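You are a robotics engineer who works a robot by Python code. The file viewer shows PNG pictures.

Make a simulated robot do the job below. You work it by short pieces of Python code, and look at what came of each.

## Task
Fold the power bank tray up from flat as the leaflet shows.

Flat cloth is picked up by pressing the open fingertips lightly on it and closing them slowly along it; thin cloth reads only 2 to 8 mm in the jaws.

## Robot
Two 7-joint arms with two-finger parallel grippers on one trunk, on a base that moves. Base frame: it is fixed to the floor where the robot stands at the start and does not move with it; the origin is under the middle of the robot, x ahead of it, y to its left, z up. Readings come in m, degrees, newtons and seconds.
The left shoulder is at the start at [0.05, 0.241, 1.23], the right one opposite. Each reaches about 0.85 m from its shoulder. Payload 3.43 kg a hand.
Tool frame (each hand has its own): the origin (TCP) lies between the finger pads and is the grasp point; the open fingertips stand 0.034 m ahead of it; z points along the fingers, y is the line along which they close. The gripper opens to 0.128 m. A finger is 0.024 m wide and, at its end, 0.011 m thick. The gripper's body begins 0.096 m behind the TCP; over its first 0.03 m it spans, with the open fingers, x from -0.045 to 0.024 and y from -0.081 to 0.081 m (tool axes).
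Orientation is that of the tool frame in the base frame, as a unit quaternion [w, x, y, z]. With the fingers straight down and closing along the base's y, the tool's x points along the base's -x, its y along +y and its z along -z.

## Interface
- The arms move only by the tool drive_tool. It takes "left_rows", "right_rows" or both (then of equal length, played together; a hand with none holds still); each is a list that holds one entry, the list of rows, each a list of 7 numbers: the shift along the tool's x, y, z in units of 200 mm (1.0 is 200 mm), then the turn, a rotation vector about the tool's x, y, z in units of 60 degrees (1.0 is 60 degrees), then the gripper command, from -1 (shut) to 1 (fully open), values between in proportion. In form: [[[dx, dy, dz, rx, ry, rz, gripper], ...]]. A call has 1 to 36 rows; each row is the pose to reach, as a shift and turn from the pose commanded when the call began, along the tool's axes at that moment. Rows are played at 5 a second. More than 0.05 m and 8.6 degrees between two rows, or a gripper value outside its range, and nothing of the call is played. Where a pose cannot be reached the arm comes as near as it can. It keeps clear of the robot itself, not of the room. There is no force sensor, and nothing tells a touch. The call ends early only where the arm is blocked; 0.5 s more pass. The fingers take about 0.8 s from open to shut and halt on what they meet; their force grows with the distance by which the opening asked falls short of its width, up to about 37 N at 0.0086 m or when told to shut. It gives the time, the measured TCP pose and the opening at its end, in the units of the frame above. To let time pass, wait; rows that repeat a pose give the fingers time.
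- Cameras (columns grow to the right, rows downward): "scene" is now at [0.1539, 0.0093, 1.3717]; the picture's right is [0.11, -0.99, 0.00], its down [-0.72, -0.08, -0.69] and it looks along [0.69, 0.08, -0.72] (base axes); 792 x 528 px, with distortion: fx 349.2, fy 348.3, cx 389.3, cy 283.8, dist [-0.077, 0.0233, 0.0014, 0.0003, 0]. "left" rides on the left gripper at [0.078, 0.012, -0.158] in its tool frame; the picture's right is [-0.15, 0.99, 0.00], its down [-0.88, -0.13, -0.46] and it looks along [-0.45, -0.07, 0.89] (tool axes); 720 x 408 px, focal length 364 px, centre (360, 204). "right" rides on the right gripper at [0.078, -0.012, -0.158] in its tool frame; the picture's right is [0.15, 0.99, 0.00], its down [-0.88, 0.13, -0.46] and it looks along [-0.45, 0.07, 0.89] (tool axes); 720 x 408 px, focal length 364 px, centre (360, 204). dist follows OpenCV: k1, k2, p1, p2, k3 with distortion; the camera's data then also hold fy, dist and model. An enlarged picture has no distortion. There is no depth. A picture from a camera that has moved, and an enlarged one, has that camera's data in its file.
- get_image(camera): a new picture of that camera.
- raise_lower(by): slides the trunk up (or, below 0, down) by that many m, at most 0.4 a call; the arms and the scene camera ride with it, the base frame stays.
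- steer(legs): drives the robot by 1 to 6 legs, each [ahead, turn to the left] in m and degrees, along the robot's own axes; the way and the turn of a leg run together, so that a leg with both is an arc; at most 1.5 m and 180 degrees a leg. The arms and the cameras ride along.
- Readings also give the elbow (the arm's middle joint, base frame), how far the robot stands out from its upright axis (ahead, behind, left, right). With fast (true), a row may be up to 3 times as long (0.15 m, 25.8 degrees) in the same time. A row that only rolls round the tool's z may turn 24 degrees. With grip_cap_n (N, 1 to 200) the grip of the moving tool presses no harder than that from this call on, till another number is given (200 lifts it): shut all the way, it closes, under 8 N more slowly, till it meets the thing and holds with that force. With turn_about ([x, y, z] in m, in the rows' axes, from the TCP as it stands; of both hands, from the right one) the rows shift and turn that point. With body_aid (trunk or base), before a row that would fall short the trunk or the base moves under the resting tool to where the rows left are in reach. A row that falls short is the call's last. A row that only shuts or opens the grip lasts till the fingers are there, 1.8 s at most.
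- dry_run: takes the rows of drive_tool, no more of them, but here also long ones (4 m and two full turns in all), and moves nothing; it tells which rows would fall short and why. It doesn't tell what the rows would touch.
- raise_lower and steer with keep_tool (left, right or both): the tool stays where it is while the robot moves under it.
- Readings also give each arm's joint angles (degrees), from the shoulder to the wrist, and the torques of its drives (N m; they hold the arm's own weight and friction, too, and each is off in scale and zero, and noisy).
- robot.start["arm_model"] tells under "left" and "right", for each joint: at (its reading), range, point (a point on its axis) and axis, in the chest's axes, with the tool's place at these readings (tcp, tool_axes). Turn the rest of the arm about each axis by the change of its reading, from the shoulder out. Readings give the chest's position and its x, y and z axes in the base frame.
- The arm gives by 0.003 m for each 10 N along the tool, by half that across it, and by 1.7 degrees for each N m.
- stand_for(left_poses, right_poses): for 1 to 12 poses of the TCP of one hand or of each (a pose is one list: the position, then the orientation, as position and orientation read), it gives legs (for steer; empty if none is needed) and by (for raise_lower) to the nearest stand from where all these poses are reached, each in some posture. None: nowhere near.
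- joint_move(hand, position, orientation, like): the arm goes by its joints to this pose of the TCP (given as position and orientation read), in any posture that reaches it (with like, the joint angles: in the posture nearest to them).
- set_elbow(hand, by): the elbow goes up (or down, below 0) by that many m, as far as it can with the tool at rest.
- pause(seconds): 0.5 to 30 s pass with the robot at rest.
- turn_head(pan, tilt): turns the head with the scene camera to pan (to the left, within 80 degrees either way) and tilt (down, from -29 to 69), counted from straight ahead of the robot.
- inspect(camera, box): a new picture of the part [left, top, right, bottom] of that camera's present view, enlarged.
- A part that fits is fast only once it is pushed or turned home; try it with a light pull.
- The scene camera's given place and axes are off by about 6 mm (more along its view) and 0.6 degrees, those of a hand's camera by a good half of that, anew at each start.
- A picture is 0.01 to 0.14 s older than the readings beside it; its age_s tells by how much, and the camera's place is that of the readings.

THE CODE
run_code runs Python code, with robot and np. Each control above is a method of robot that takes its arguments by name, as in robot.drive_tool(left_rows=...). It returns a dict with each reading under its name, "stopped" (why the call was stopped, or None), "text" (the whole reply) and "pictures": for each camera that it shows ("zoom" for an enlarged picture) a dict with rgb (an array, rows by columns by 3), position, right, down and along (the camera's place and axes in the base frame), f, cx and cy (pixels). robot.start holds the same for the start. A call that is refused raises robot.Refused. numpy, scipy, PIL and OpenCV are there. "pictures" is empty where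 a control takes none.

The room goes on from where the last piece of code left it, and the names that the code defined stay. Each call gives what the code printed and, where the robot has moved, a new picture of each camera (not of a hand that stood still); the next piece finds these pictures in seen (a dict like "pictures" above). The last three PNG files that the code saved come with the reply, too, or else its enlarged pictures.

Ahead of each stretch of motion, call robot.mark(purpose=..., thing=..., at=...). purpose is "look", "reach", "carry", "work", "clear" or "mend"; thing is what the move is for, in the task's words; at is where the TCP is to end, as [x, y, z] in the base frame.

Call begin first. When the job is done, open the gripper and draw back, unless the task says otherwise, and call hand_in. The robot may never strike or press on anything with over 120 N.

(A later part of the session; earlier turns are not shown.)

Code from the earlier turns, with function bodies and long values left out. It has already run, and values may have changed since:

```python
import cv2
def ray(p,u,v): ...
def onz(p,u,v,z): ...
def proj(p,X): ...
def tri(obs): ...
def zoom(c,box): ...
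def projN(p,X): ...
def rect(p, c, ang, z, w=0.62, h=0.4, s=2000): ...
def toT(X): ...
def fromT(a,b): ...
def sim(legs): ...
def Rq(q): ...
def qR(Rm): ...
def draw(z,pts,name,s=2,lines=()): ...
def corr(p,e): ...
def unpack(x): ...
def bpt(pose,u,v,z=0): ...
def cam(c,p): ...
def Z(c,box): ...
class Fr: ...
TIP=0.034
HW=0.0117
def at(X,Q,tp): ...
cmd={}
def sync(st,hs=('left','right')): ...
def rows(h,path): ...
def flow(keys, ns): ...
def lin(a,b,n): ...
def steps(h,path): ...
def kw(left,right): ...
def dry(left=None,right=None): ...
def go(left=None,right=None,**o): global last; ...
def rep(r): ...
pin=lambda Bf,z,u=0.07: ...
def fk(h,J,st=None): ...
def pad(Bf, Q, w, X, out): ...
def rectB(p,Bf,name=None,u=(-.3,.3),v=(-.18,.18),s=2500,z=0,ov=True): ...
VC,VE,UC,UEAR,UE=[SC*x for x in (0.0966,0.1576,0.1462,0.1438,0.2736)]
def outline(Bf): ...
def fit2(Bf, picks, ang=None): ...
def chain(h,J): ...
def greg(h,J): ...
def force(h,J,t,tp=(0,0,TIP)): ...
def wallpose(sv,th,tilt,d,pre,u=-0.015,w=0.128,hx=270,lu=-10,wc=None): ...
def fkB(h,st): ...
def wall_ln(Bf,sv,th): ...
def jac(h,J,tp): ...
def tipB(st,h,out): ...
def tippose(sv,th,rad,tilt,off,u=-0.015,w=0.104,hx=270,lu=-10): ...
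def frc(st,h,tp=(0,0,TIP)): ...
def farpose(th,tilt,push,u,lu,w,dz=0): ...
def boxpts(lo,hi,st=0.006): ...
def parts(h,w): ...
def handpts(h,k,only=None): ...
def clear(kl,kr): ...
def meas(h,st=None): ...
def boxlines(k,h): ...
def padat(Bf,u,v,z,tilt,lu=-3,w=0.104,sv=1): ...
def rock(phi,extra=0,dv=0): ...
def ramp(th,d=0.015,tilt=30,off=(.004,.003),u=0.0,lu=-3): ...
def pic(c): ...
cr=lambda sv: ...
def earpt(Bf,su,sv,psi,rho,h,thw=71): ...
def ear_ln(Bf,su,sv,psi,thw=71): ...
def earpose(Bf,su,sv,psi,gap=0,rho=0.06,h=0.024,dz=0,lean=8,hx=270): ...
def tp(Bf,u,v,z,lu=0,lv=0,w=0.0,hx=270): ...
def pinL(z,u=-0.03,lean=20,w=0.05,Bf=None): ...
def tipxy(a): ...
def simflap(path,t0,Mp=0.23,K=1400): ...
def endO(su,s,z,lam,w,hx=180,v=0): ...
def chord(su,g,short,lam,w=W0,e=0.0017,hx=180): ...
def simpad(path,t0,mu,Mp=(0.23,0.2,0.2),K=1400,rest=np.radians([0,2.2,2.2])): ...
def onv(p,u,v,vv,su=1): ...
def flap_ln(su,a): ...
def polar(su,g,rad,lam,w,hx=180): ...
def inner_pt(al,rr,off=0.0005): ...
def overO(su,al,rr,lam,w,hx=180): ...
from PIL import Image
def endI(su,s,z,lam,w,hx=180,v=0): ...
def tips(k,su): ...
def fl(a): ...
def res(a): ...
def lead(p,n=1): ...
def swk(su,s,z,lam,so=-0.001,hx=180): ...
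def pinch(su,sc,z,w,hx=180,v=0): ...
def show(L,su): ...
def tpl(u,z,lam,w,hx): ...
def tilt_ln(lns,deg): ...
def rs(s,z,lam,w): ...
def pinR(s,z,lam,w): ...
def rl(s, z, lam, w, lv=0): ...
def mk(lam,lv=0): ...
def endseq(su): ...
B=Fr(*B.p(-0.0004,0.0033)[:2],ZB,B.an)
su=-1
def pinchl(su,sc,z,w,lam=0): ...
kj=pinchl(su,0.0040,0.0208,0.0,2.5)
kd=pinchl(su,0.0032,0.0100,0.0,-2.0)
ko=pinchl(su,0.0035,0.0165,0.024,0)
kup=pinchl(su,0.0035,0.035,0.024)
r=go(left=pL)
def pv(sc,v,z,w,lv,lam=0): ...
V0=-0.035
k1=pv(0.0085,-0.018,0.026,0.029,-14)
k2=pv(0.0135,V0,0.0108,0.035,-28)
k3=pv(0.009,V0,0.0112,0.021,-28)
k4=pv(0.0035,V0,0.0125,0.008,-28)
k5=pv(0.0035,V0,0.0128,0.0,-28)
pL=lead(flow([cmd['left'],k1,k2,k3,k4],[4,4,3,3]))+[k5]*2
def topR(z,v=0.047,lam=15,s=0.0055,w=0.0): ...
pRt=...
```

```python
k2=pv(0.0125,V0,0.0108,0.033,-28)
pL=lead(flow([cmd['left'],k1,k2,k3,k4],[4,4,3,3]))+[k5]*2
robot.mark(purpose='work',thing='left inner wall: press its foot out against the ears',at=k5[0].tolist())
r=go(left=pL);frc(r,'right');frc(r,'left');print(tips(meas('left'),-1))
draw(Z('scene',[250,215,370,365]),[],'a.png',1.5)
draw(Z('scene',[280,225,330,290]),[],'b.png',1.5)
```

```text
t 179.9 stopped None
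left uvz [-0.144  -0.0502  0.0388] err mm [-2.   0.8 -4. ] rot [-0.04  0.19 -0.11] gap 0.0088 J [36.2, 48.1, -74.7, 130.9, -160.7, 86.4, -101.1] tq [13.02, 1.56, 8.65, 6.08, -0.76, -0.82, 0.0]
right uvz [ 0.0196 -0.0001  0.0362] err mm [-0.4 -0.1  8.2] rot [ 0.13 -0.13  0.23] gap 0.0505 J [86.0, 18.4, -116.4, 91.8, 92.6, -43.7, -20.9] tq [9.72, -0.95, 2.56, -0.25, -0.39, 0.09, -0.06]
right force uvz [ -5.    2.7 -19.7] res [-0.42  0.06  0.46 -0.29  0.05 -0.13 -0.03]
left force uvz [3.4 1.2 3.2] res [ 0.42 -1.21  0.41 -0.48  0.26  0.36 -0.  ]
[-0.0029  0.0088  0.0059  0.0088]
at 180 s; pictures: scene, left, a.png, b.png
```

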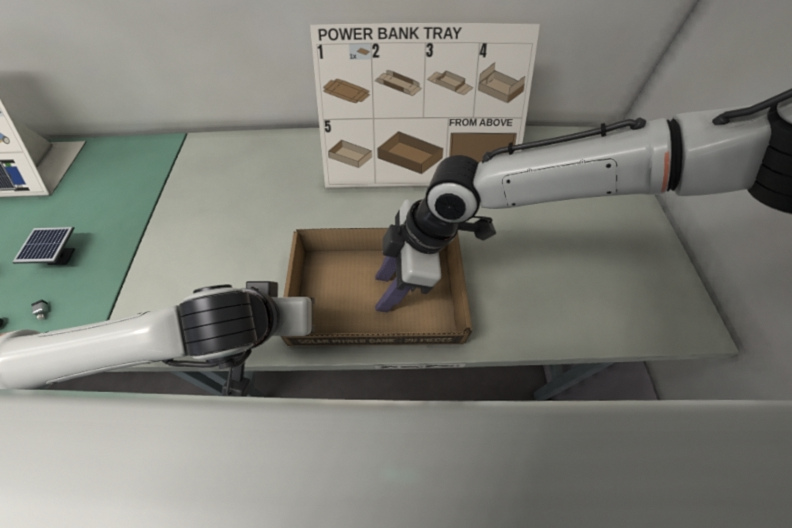

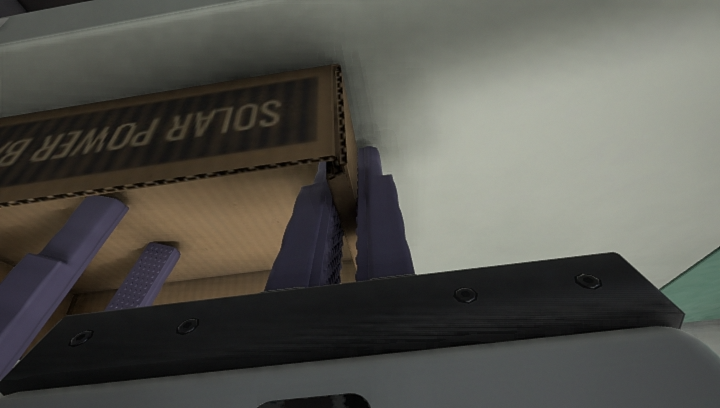

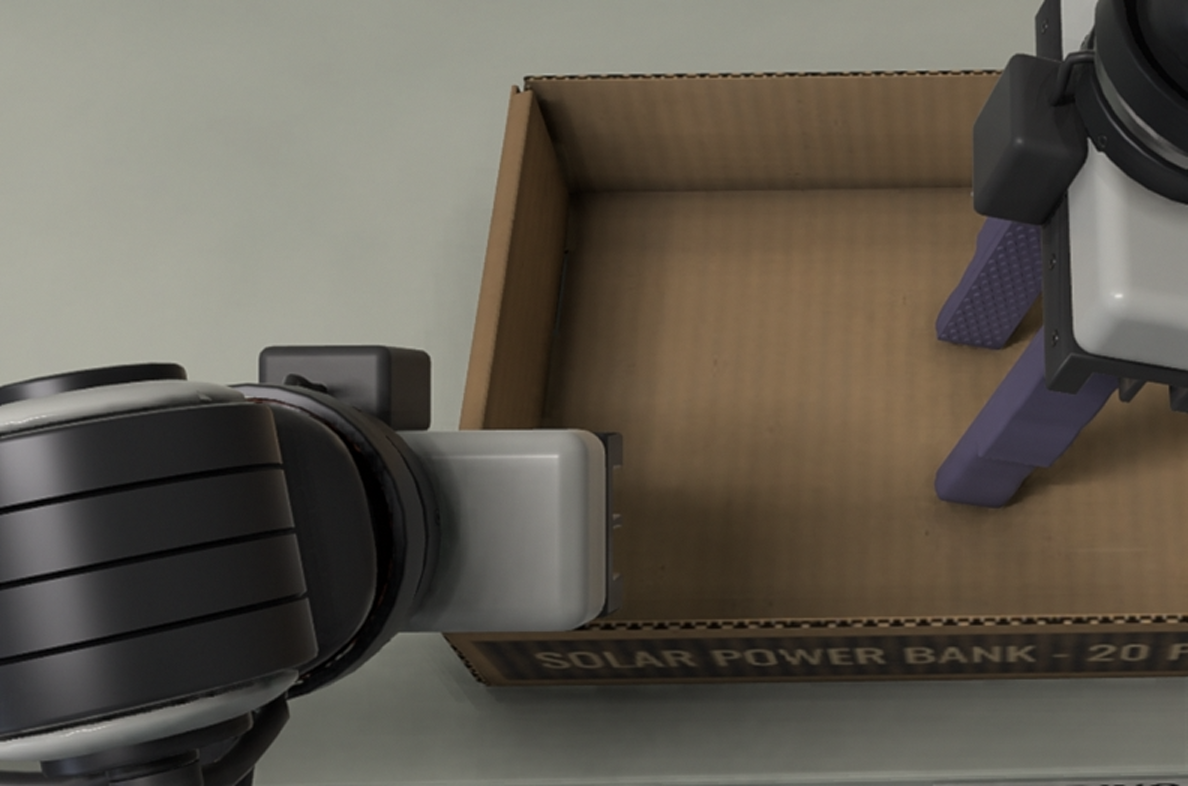

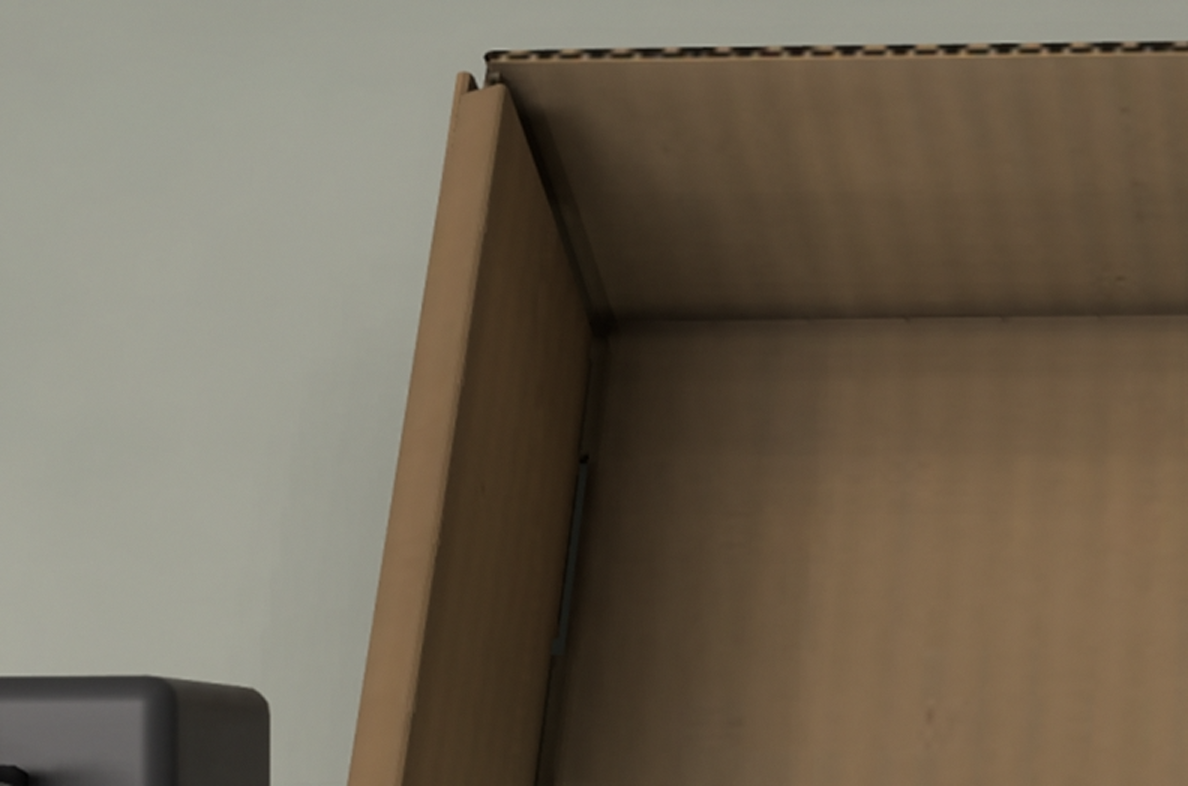

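```python
kLh=pv(0.0025,V0,0.0088,0.0,-28)
pRt=flow([cmd['right'],rl(0.162,0.018,20,0.045),topR(0.078,0.03,17,0.07,0.012),topR(0.069,0.047,15,0.015),topR(0.050,0.047,15,0.015)],[2,5,4,5])
pRt+=[pRt[-1]]
pLh=lin(cmd['left'],kLh,2);pLh+=[kLh]*(len(pRt)-2)
print(min(clear(kLh,k) for k in pRt))
dry(pLh,pRt)
robot.mark(purpose='work',thing='left inner wall: press its top down so both tabs drop into the slots',at=pRt[-1][0].tolist())
r=go(pLh,pRt,grip_cap_n=10);frc(r,'right');frc(r,'left');print(tips(meas('left'),-1))
print('corner',B.inv(meas('right')[0]+meas('right')[1].apply([HW,0,TIP]))+[UC,0,0])
draw(Z('scene',[250,200,370,350]),[],'a.png',1.5)
draw(Z('left',[270,50,410,220]),[],'b.png',2)
draw(pic('right'),[],'c.png',2)
```

```text
(0.0299, 'side', 'body')
left 17 (np.float64(0.0021), np.float64(0.0))
right 17 (np.float64(0.0264), np.float64(0.7))
every row is in reach
t 183.5 stopped None
left uvz [-0.1414 -0.0503  0.0373] err mm [ 1.7  0.7 -1.5] rot [ 0.24 -0.2  -0.21] gap 0.0094 J [34.9, 47.9, -73.7, 130.6, -161.3, 85.8, -101.8] tq [7.69, 2.31, 5.19, 5.26, -0.06, 0.02, 0.12]
right uvz [-0.1336  0.0463  0.0951] err mm [-0.5 -0.7  9.2] rot [ 0.33  0.36 -0.06] gap 0.0203 J [86.1, -12.0, -107.1, 56.2, 102.8, -60.3, -26.1] tq [6.73, -1.77, 0.96, 0.44, -0.29, 0.32, 0.03]
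right force uvz [ -6.3   1.8 -25.2] res [-0.72  0.27  0.78 -0.42 -0.03 -0.11  0.06]
left force uvz [ 1.9 -2.2 -3.2] res [-1.15 -1.56 -0.01  0.03 -0.55  0.47  0.12]
[-0.0004  0.0073  0.009   0.0074]
corner [0.01425489 0.04652623 0.059216  ]
at 185 s; pictures: scene, right, a.png, b.png, c.png
```

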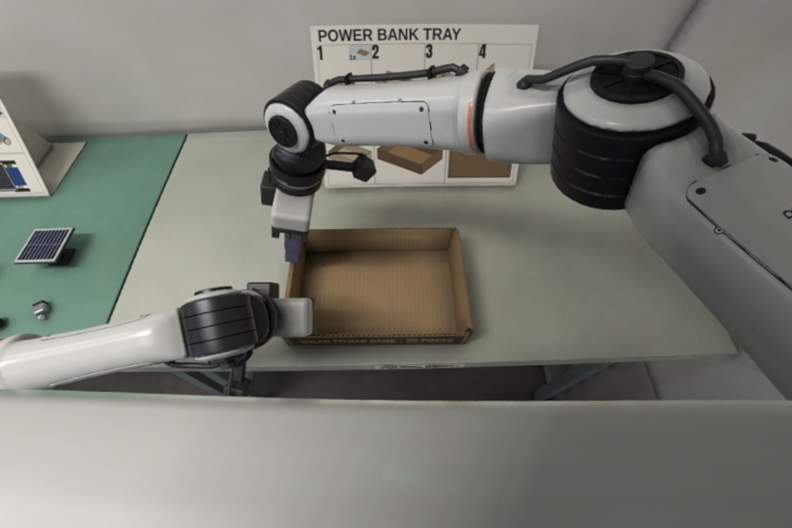

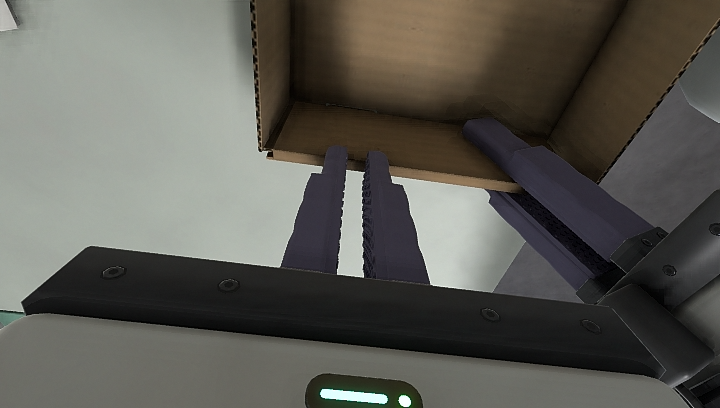

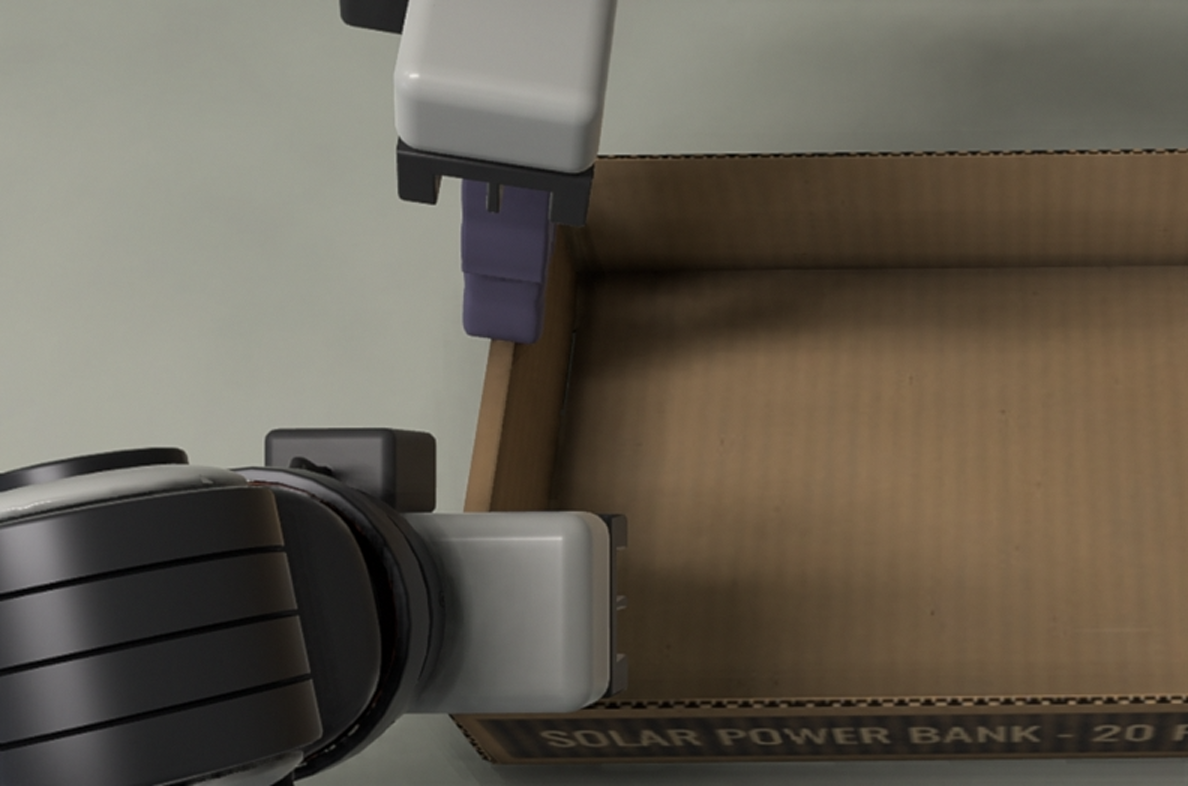

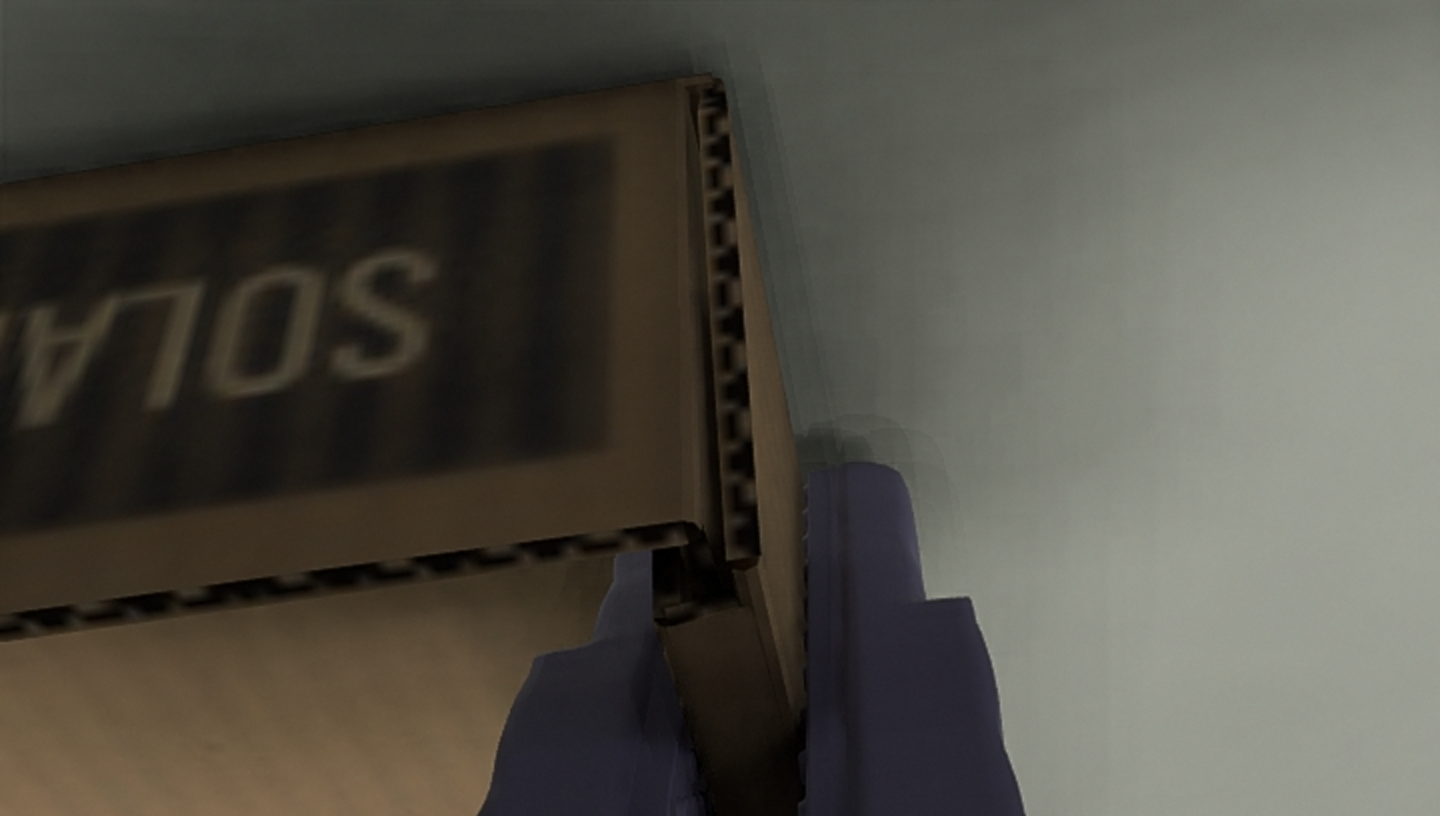

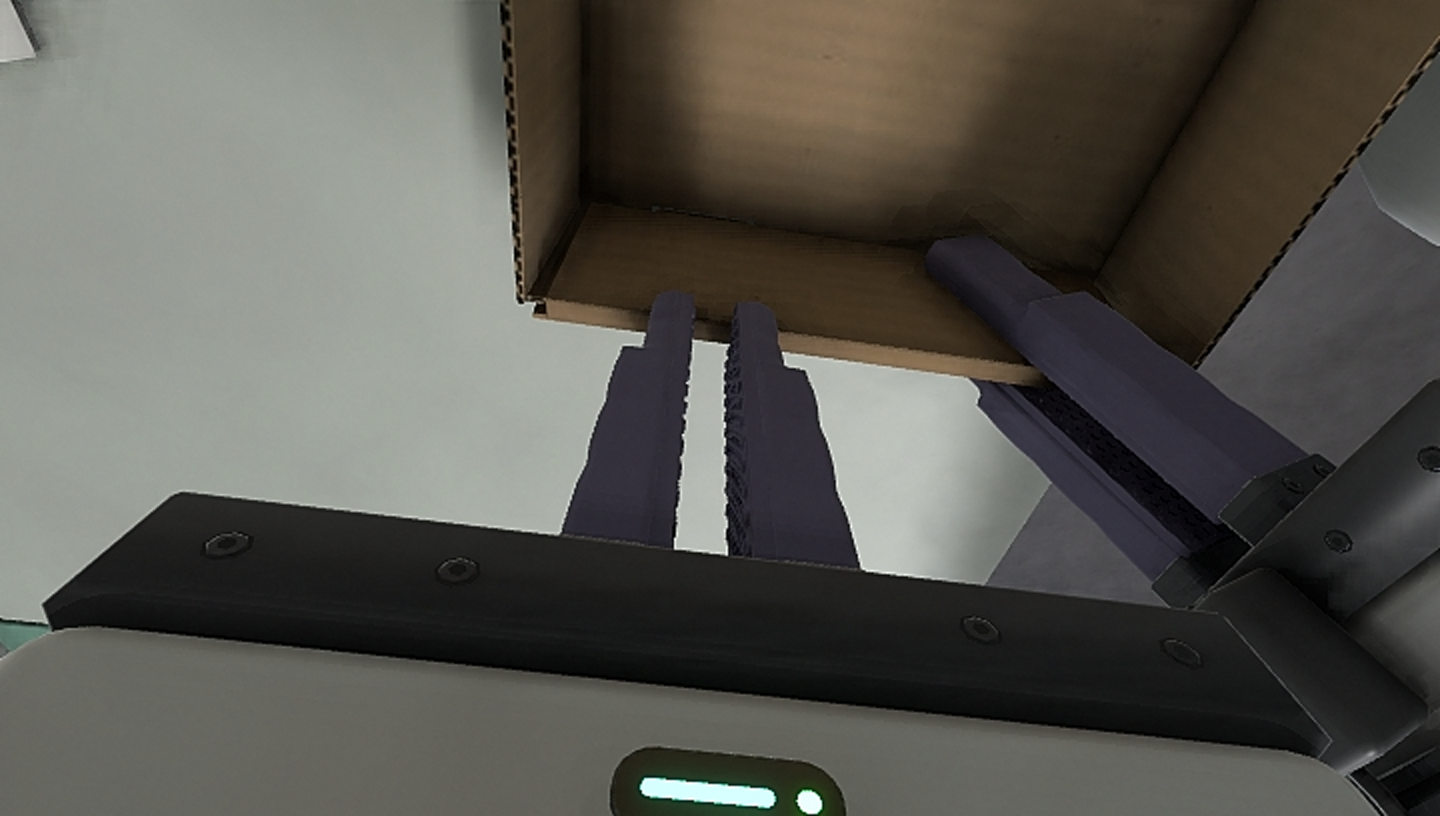

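```python
zr=Z('right',[305,85,405,135]);im=np.clip((zr['rgb']/255.)**0.6*255*1.15,0,255).astype(np.uint8);Image.fromarray(cv2.resize(im,None,fx=2,fy=2,interpolation=cv2.INTER_CUBIC)).save('a.png')
zs=Z('scene',[290,250,325,290]);im=np.clip((zs['rgb']/255.)**0.6*255*1.15,0,255).astype(np.uint8);Image.fromarray(cv2.resize(im,None,fx=1.5,fy=1.5,interpolation=cv2.INTER_CUBIC)).save('b.png')
draw(Z('scene',[425,215,505,360]),[],'c.png',1.5)
```

```text
at 185 s; pictures: a.png, b.png, c.png
```

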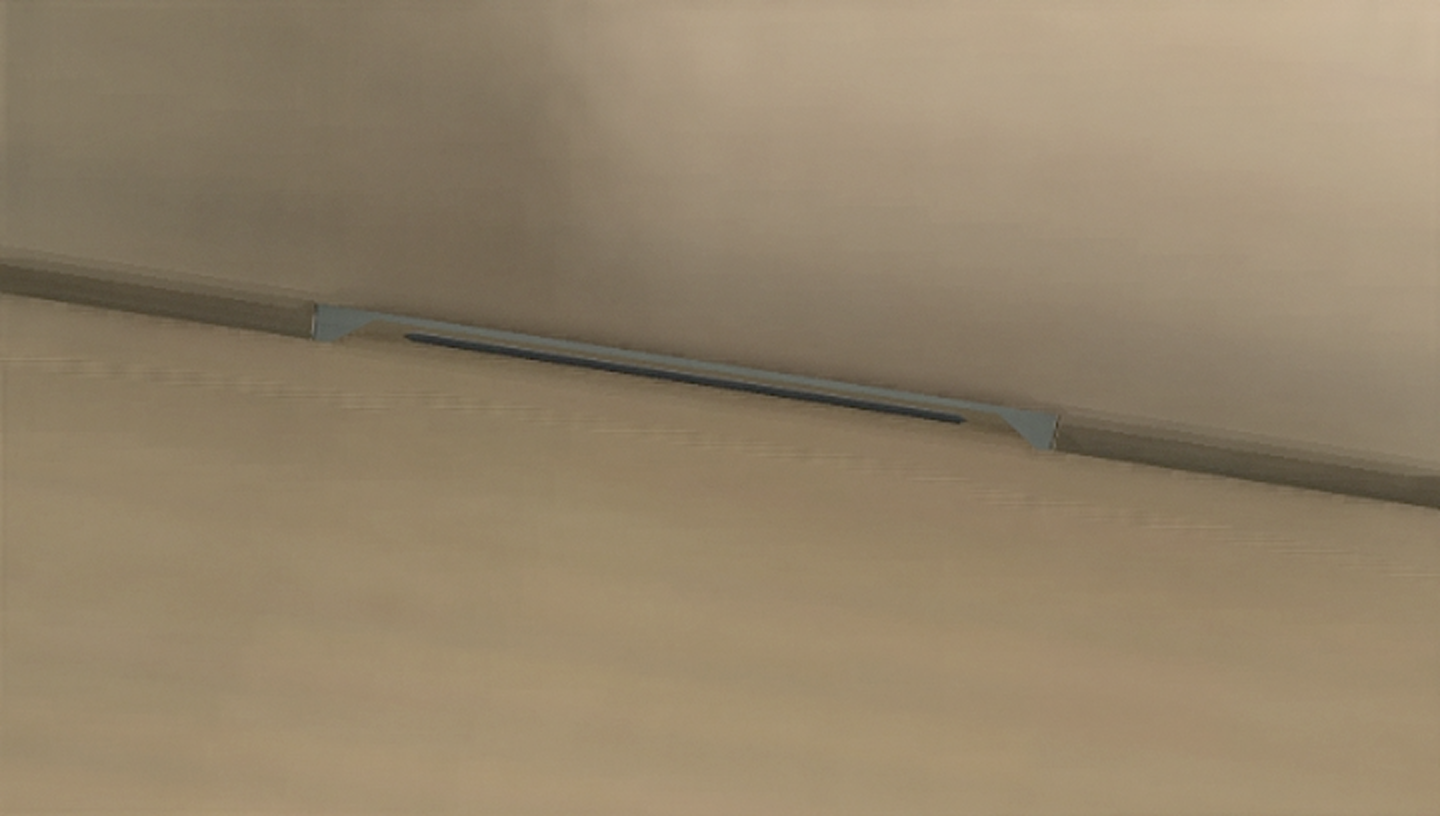

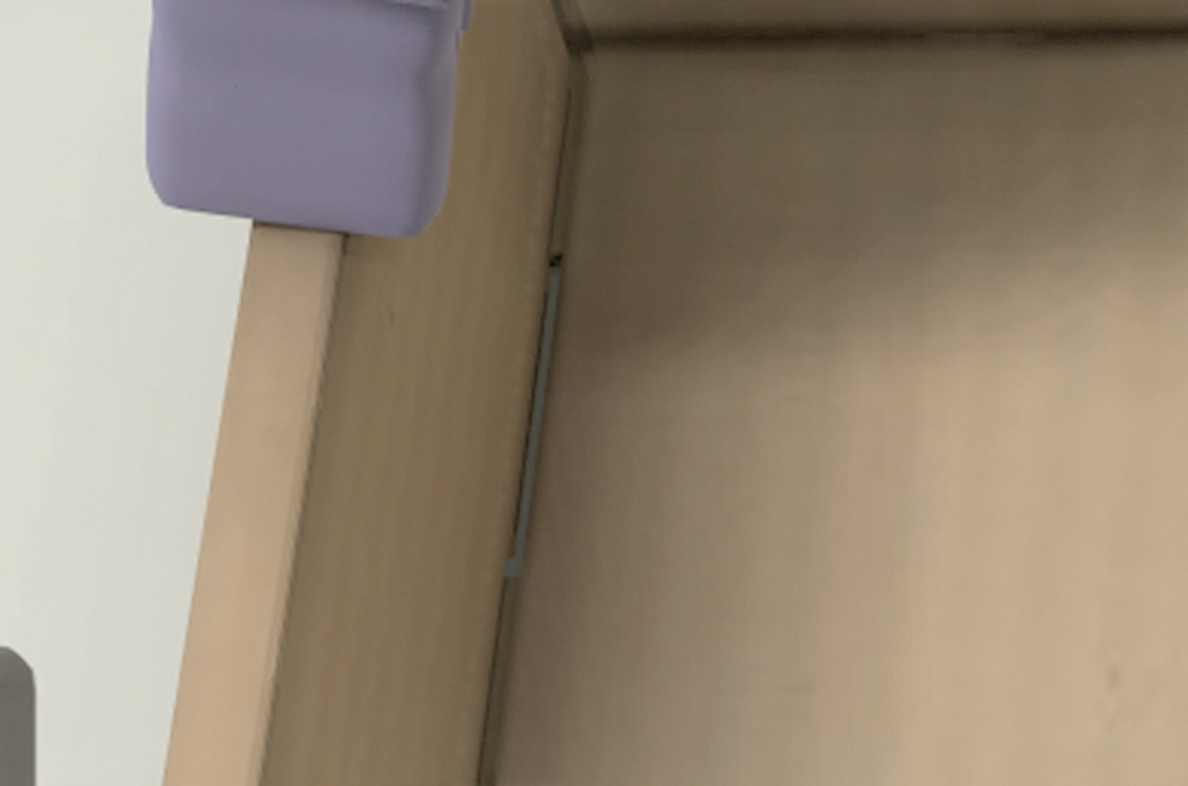

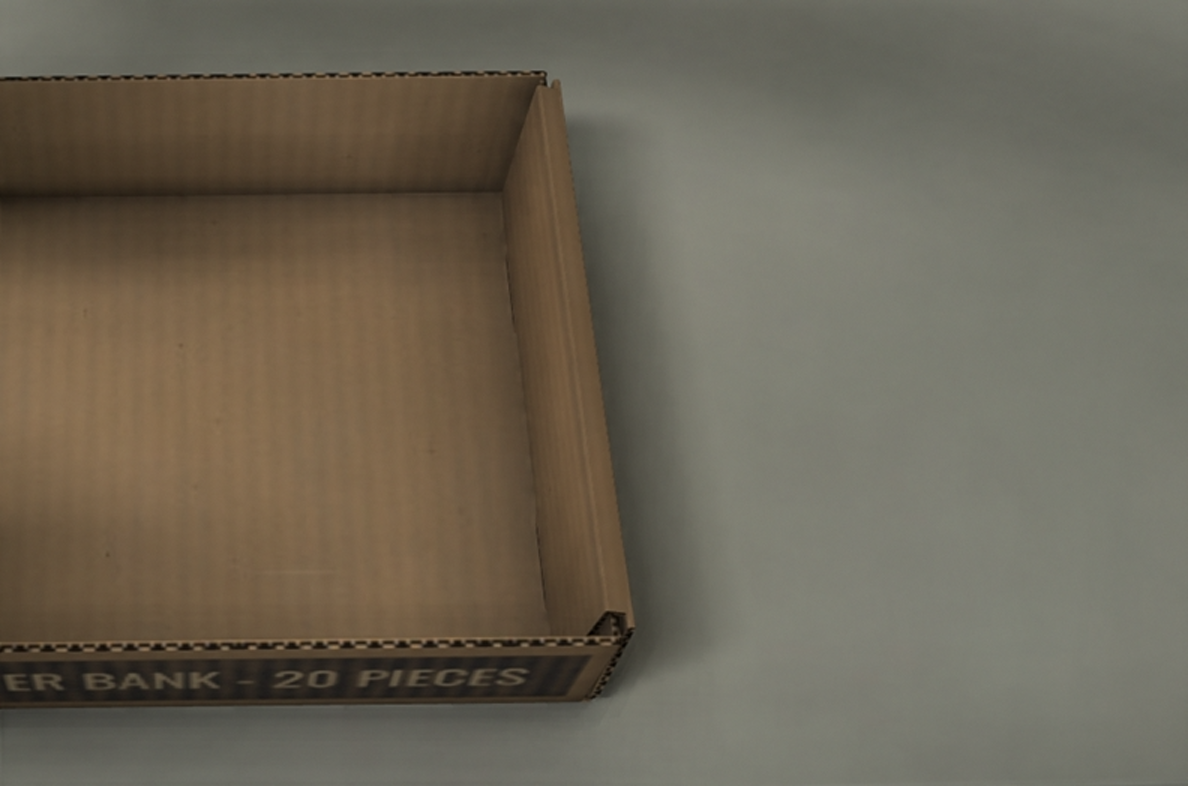

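```python
kLo=pv(0.0045,V0,0.0100,0.030,-28)
kRp=topR(0.0485,0.047,15,0.015,0.02);kRu=topR(0.082,0.045,15,0.022,0.03)
pL=[(kLh[0],kLh[1],0.02),kLo]+[kLo]*7
pR=[(cmd['right'][0],cmd['right'][1],0.02),kRp,kRp,kRp]+flow([kRp,kRu],[5])
dry(pL,pR)
robot.mark(purpose='clear',thing='left end of the tray: let go and see that it holds',at=kRu[0].tolist())
r=go(pL,pR,grip_cap_n=200);frc(r,'right');frc(r,'left')
def bright(z,name,s=1.5):
    im=np.clip((z['rgb']/255.)**0.6*255*1.15,0,255).astype(np.uint8);Image.fromarray(cv2.resize(im,None,fx=s,fy=s,interpolation=cv2.INTER_CUBIC)).save(name)
bright(Z('scene',[290,250,325,290]),'b.png')
bright(Z('right',[260,80,560,220]),'a.png',2)
```

```text
left 9 (np.float64(0.0023), np.float64(0.0))
right 9 (np.float64(0.0088), np.float64(0.0))
every row is in reach
t 188.5 stopped None
left uvz [-0.1422 -0.051   0.037 ] err mm [-1.1 -0.1 -3. ] rot [ 0.24 -0.2  -0.21] gap 0.0303 J [34.8, 47.7, -73.9, 130.8, -161.8, 86.1, -101.6] tq [11.12, 1.63, 6.96, 4.25, -0.36, 0.01, 0.03]
right uvz [-0.1253  0.0439  0.1186] err mm [ 0.7 -1.1  0.7] rot [-0.19 -0.15 -0.18] gap 0.0298 J [89.2, -9.8, -106.2, 60.5, 103.8, -62.0, -24.2] tq [15.05, -0.86, 5.74, -0.71, 0.19, 0.24, -0.04]
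right force uvz [-1.5  0.2 -5. ] res [-0.44 -0.29  0.42 -0.78  0.04 -0.17 -0.01]
left force uvz [ 1.9  1.5 -2.3] res [ 0.45 -2.28  0.24 -0.62  0.12  0.69  0.03]
at 188 s; pictures: scene, right, left, b.png, a.png
```

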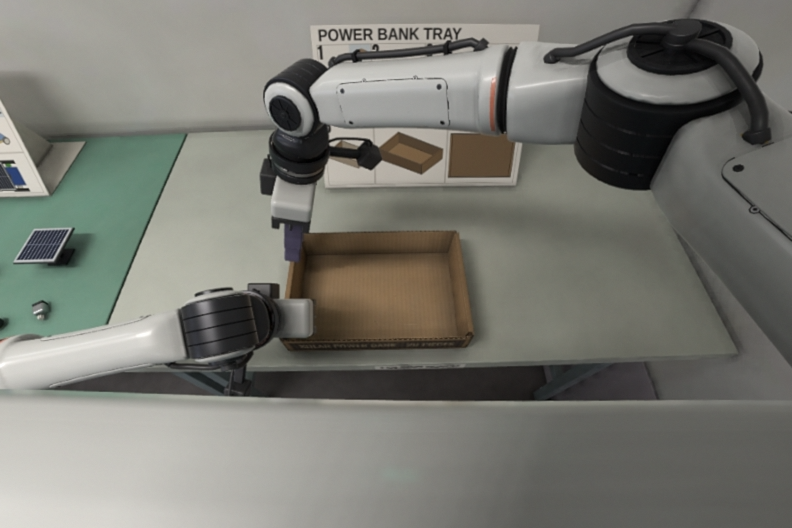

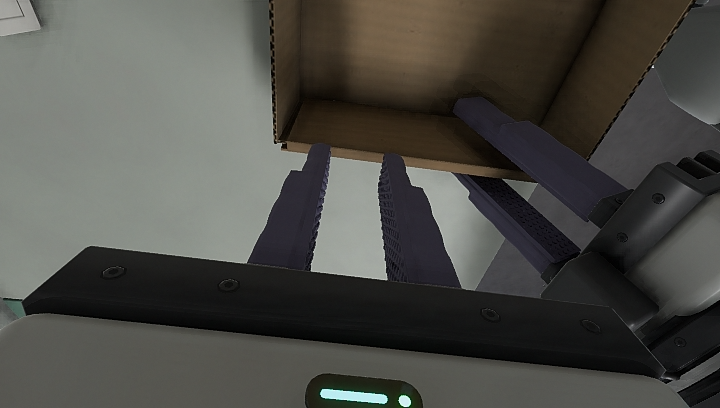

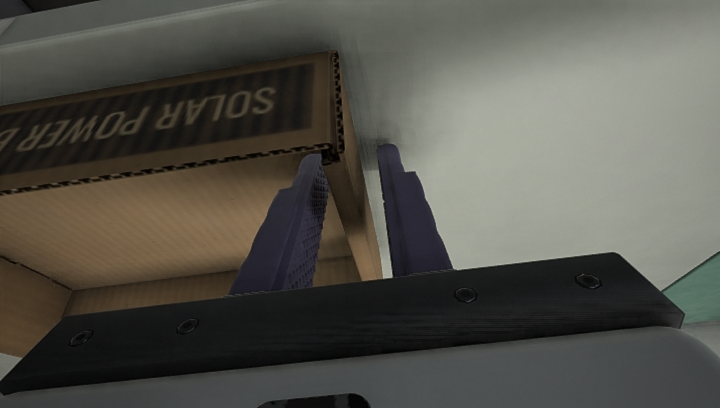

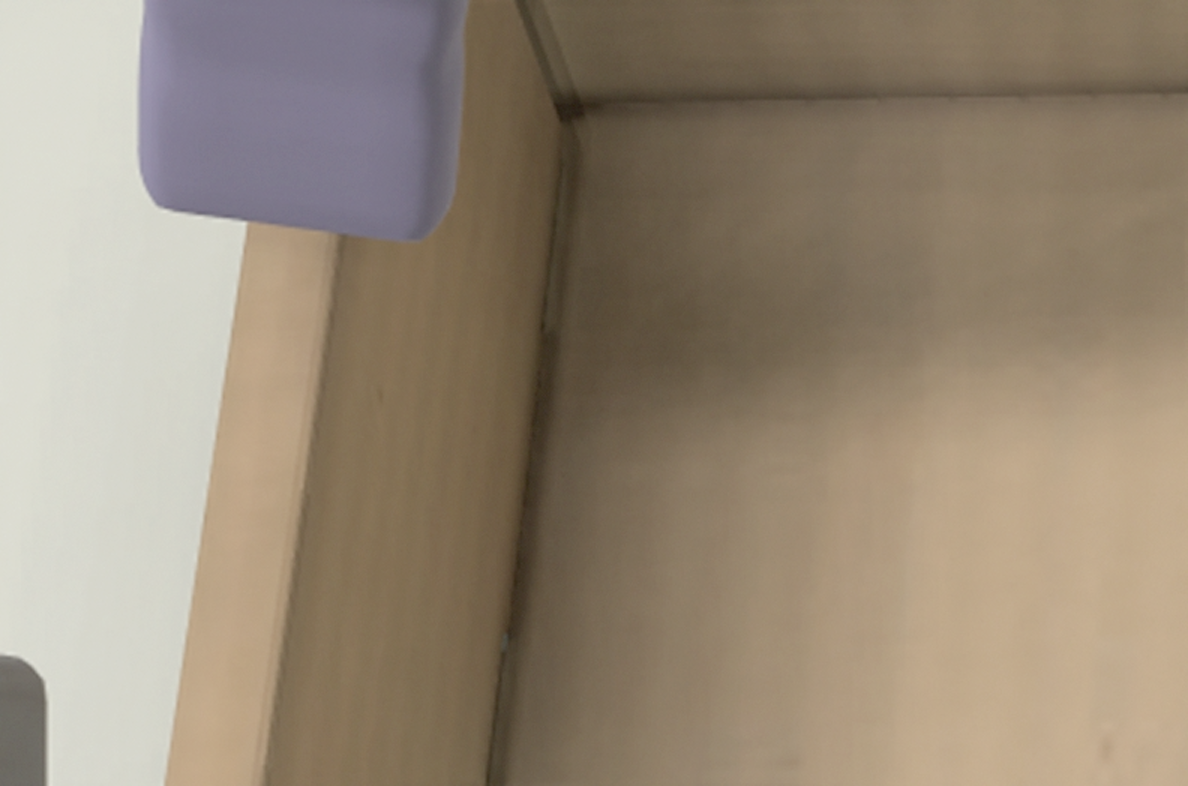

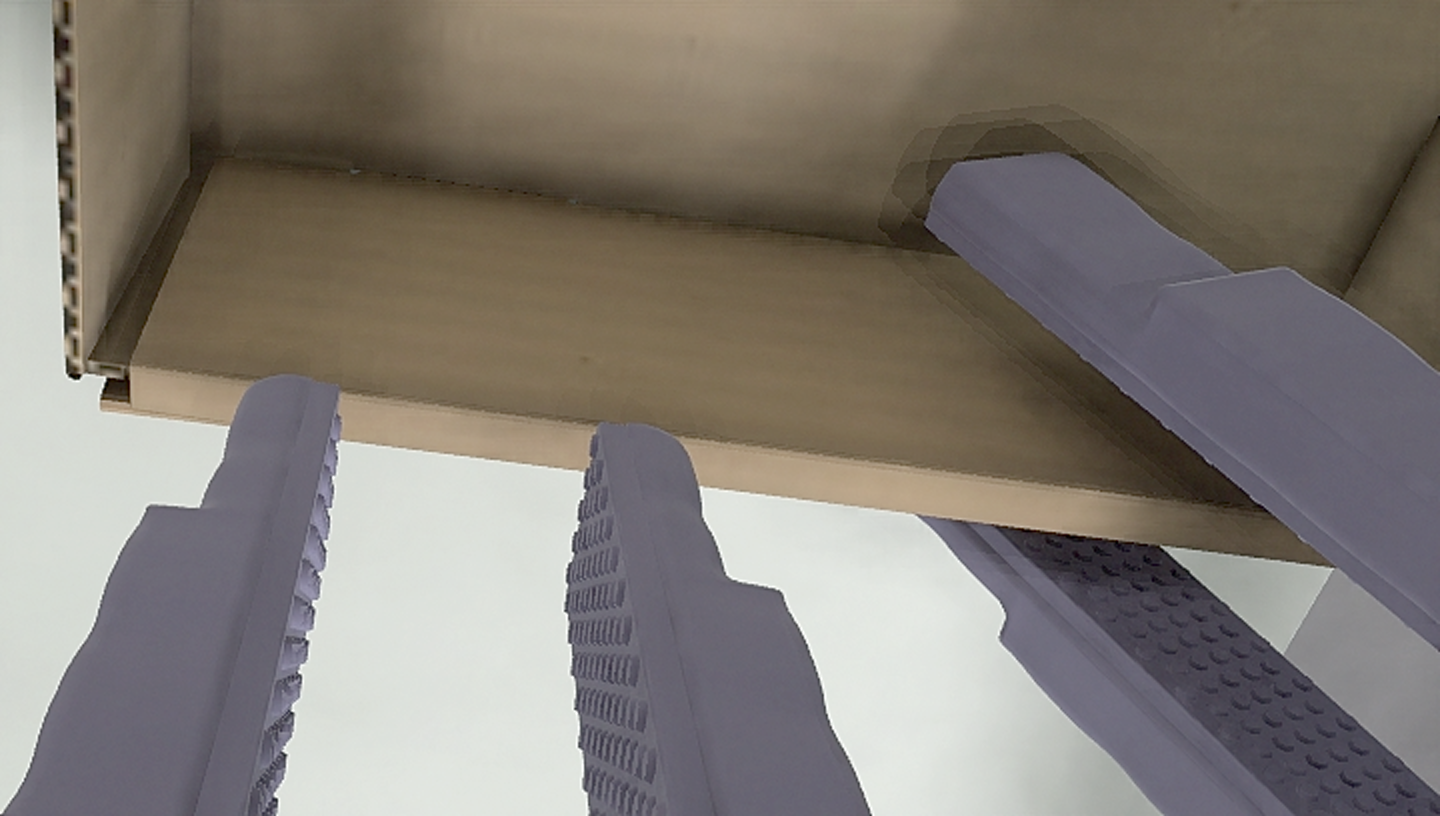

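```python
kLe=tp(B,-0.26,0.0,0.17,lu=-18,w=0.128,hx=180)
kl=[cmd['left'],pv(0.0045,-0.033,0.045,0.032,-24),pv(0.002,-0.025,0.095,0.04,-16),kLe]
kRe=tp(B,0.15,0.0,0.17,lu=20,w=0.128)
kr=[cmd['right'],tp(B,-0.07,0.04,0.115,lu=16,w=0.06),kRe]
pL=flow(kl,[3,3,8]);pR=flow(kr,[4,10])
print(min(clear(a,b) for a,b in zip(pL,pR)))
dry(pL,pR)
```

```text
(0.027, 'body', 'body')
left 14 (np.float64(0.0233), np.float64(3.7))
right 14 (np.float64(0.0279), np.float64(0.5))
every row is in reach
at 188 s; pictures: scene
```

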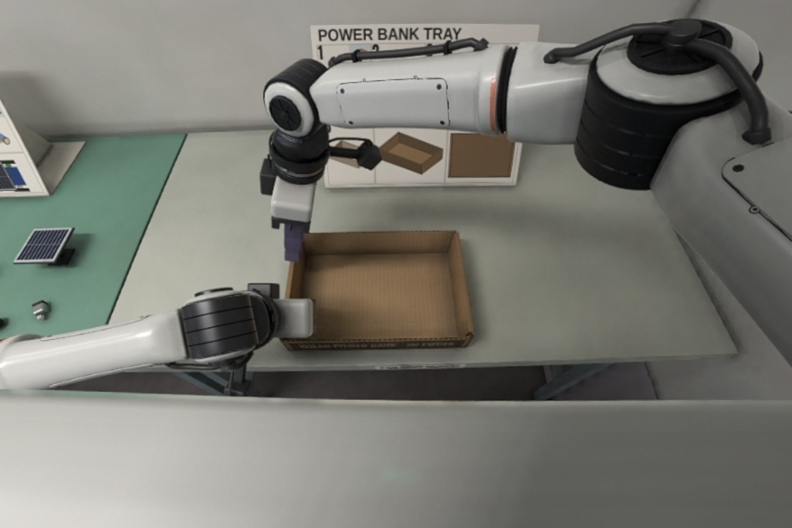

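```python
pL=[pL[0]]+pL;pR=pR+[pR[-1]]
pL[0]=(cmd['left'][0]*0.6+pL[1][0]*0.4,cmd['left'][1],0.03)
robot.mark(purpose='clear',thing='power bank tray',at=kRe[0].tolist())
r=go(pL,pR)
draw(Z('scene',[255,205,500,368]),[],'a.png',2)
pr=pic('right');c=proj(pr,B.p(-UC,-0.005,0.02));print(c)
bright(Z('right',[int(c[0]-90),int(c[1]-50),int(c[0]+90),int(c[1]+50)]),'b.png',2)
pl=pic('left');c=proj(pl,B.p(UC,-0.005,0.02));print(c)
```

```text
t 191.9 stopped None
left uvz [-0.272  -0.0003  0.1999] err mm [-1.5 -0.3 -2.4] rot [ 0.25 -0.24 -0.1 ] gap 0.1279 J [50.2, 65.6, -40.5, 107.2, -86.6, 95.0, -143.0] tq [14.02, 4.56, 9.25, 2.11, 0.13, -0.12, 0.07]
right uvz [ 0.1626 -0.0022  0.202 ] err mm [ 1.  -2.2  0.1] rot [ 0.11 -0.12  0.08] gap 0.1279 J [103.8, 47.8, -107.2, 109.5, 108.0, -63.8, -35.4] tq [12.59, -1.73, 6.65, -0.93, 0.26, 0.31, -0.02]
[336.30922712 252.58264781]
[ 91.96387932 126.6480942 ]
at 192 s; pictures: scene, right, left, a.png, b.png
```

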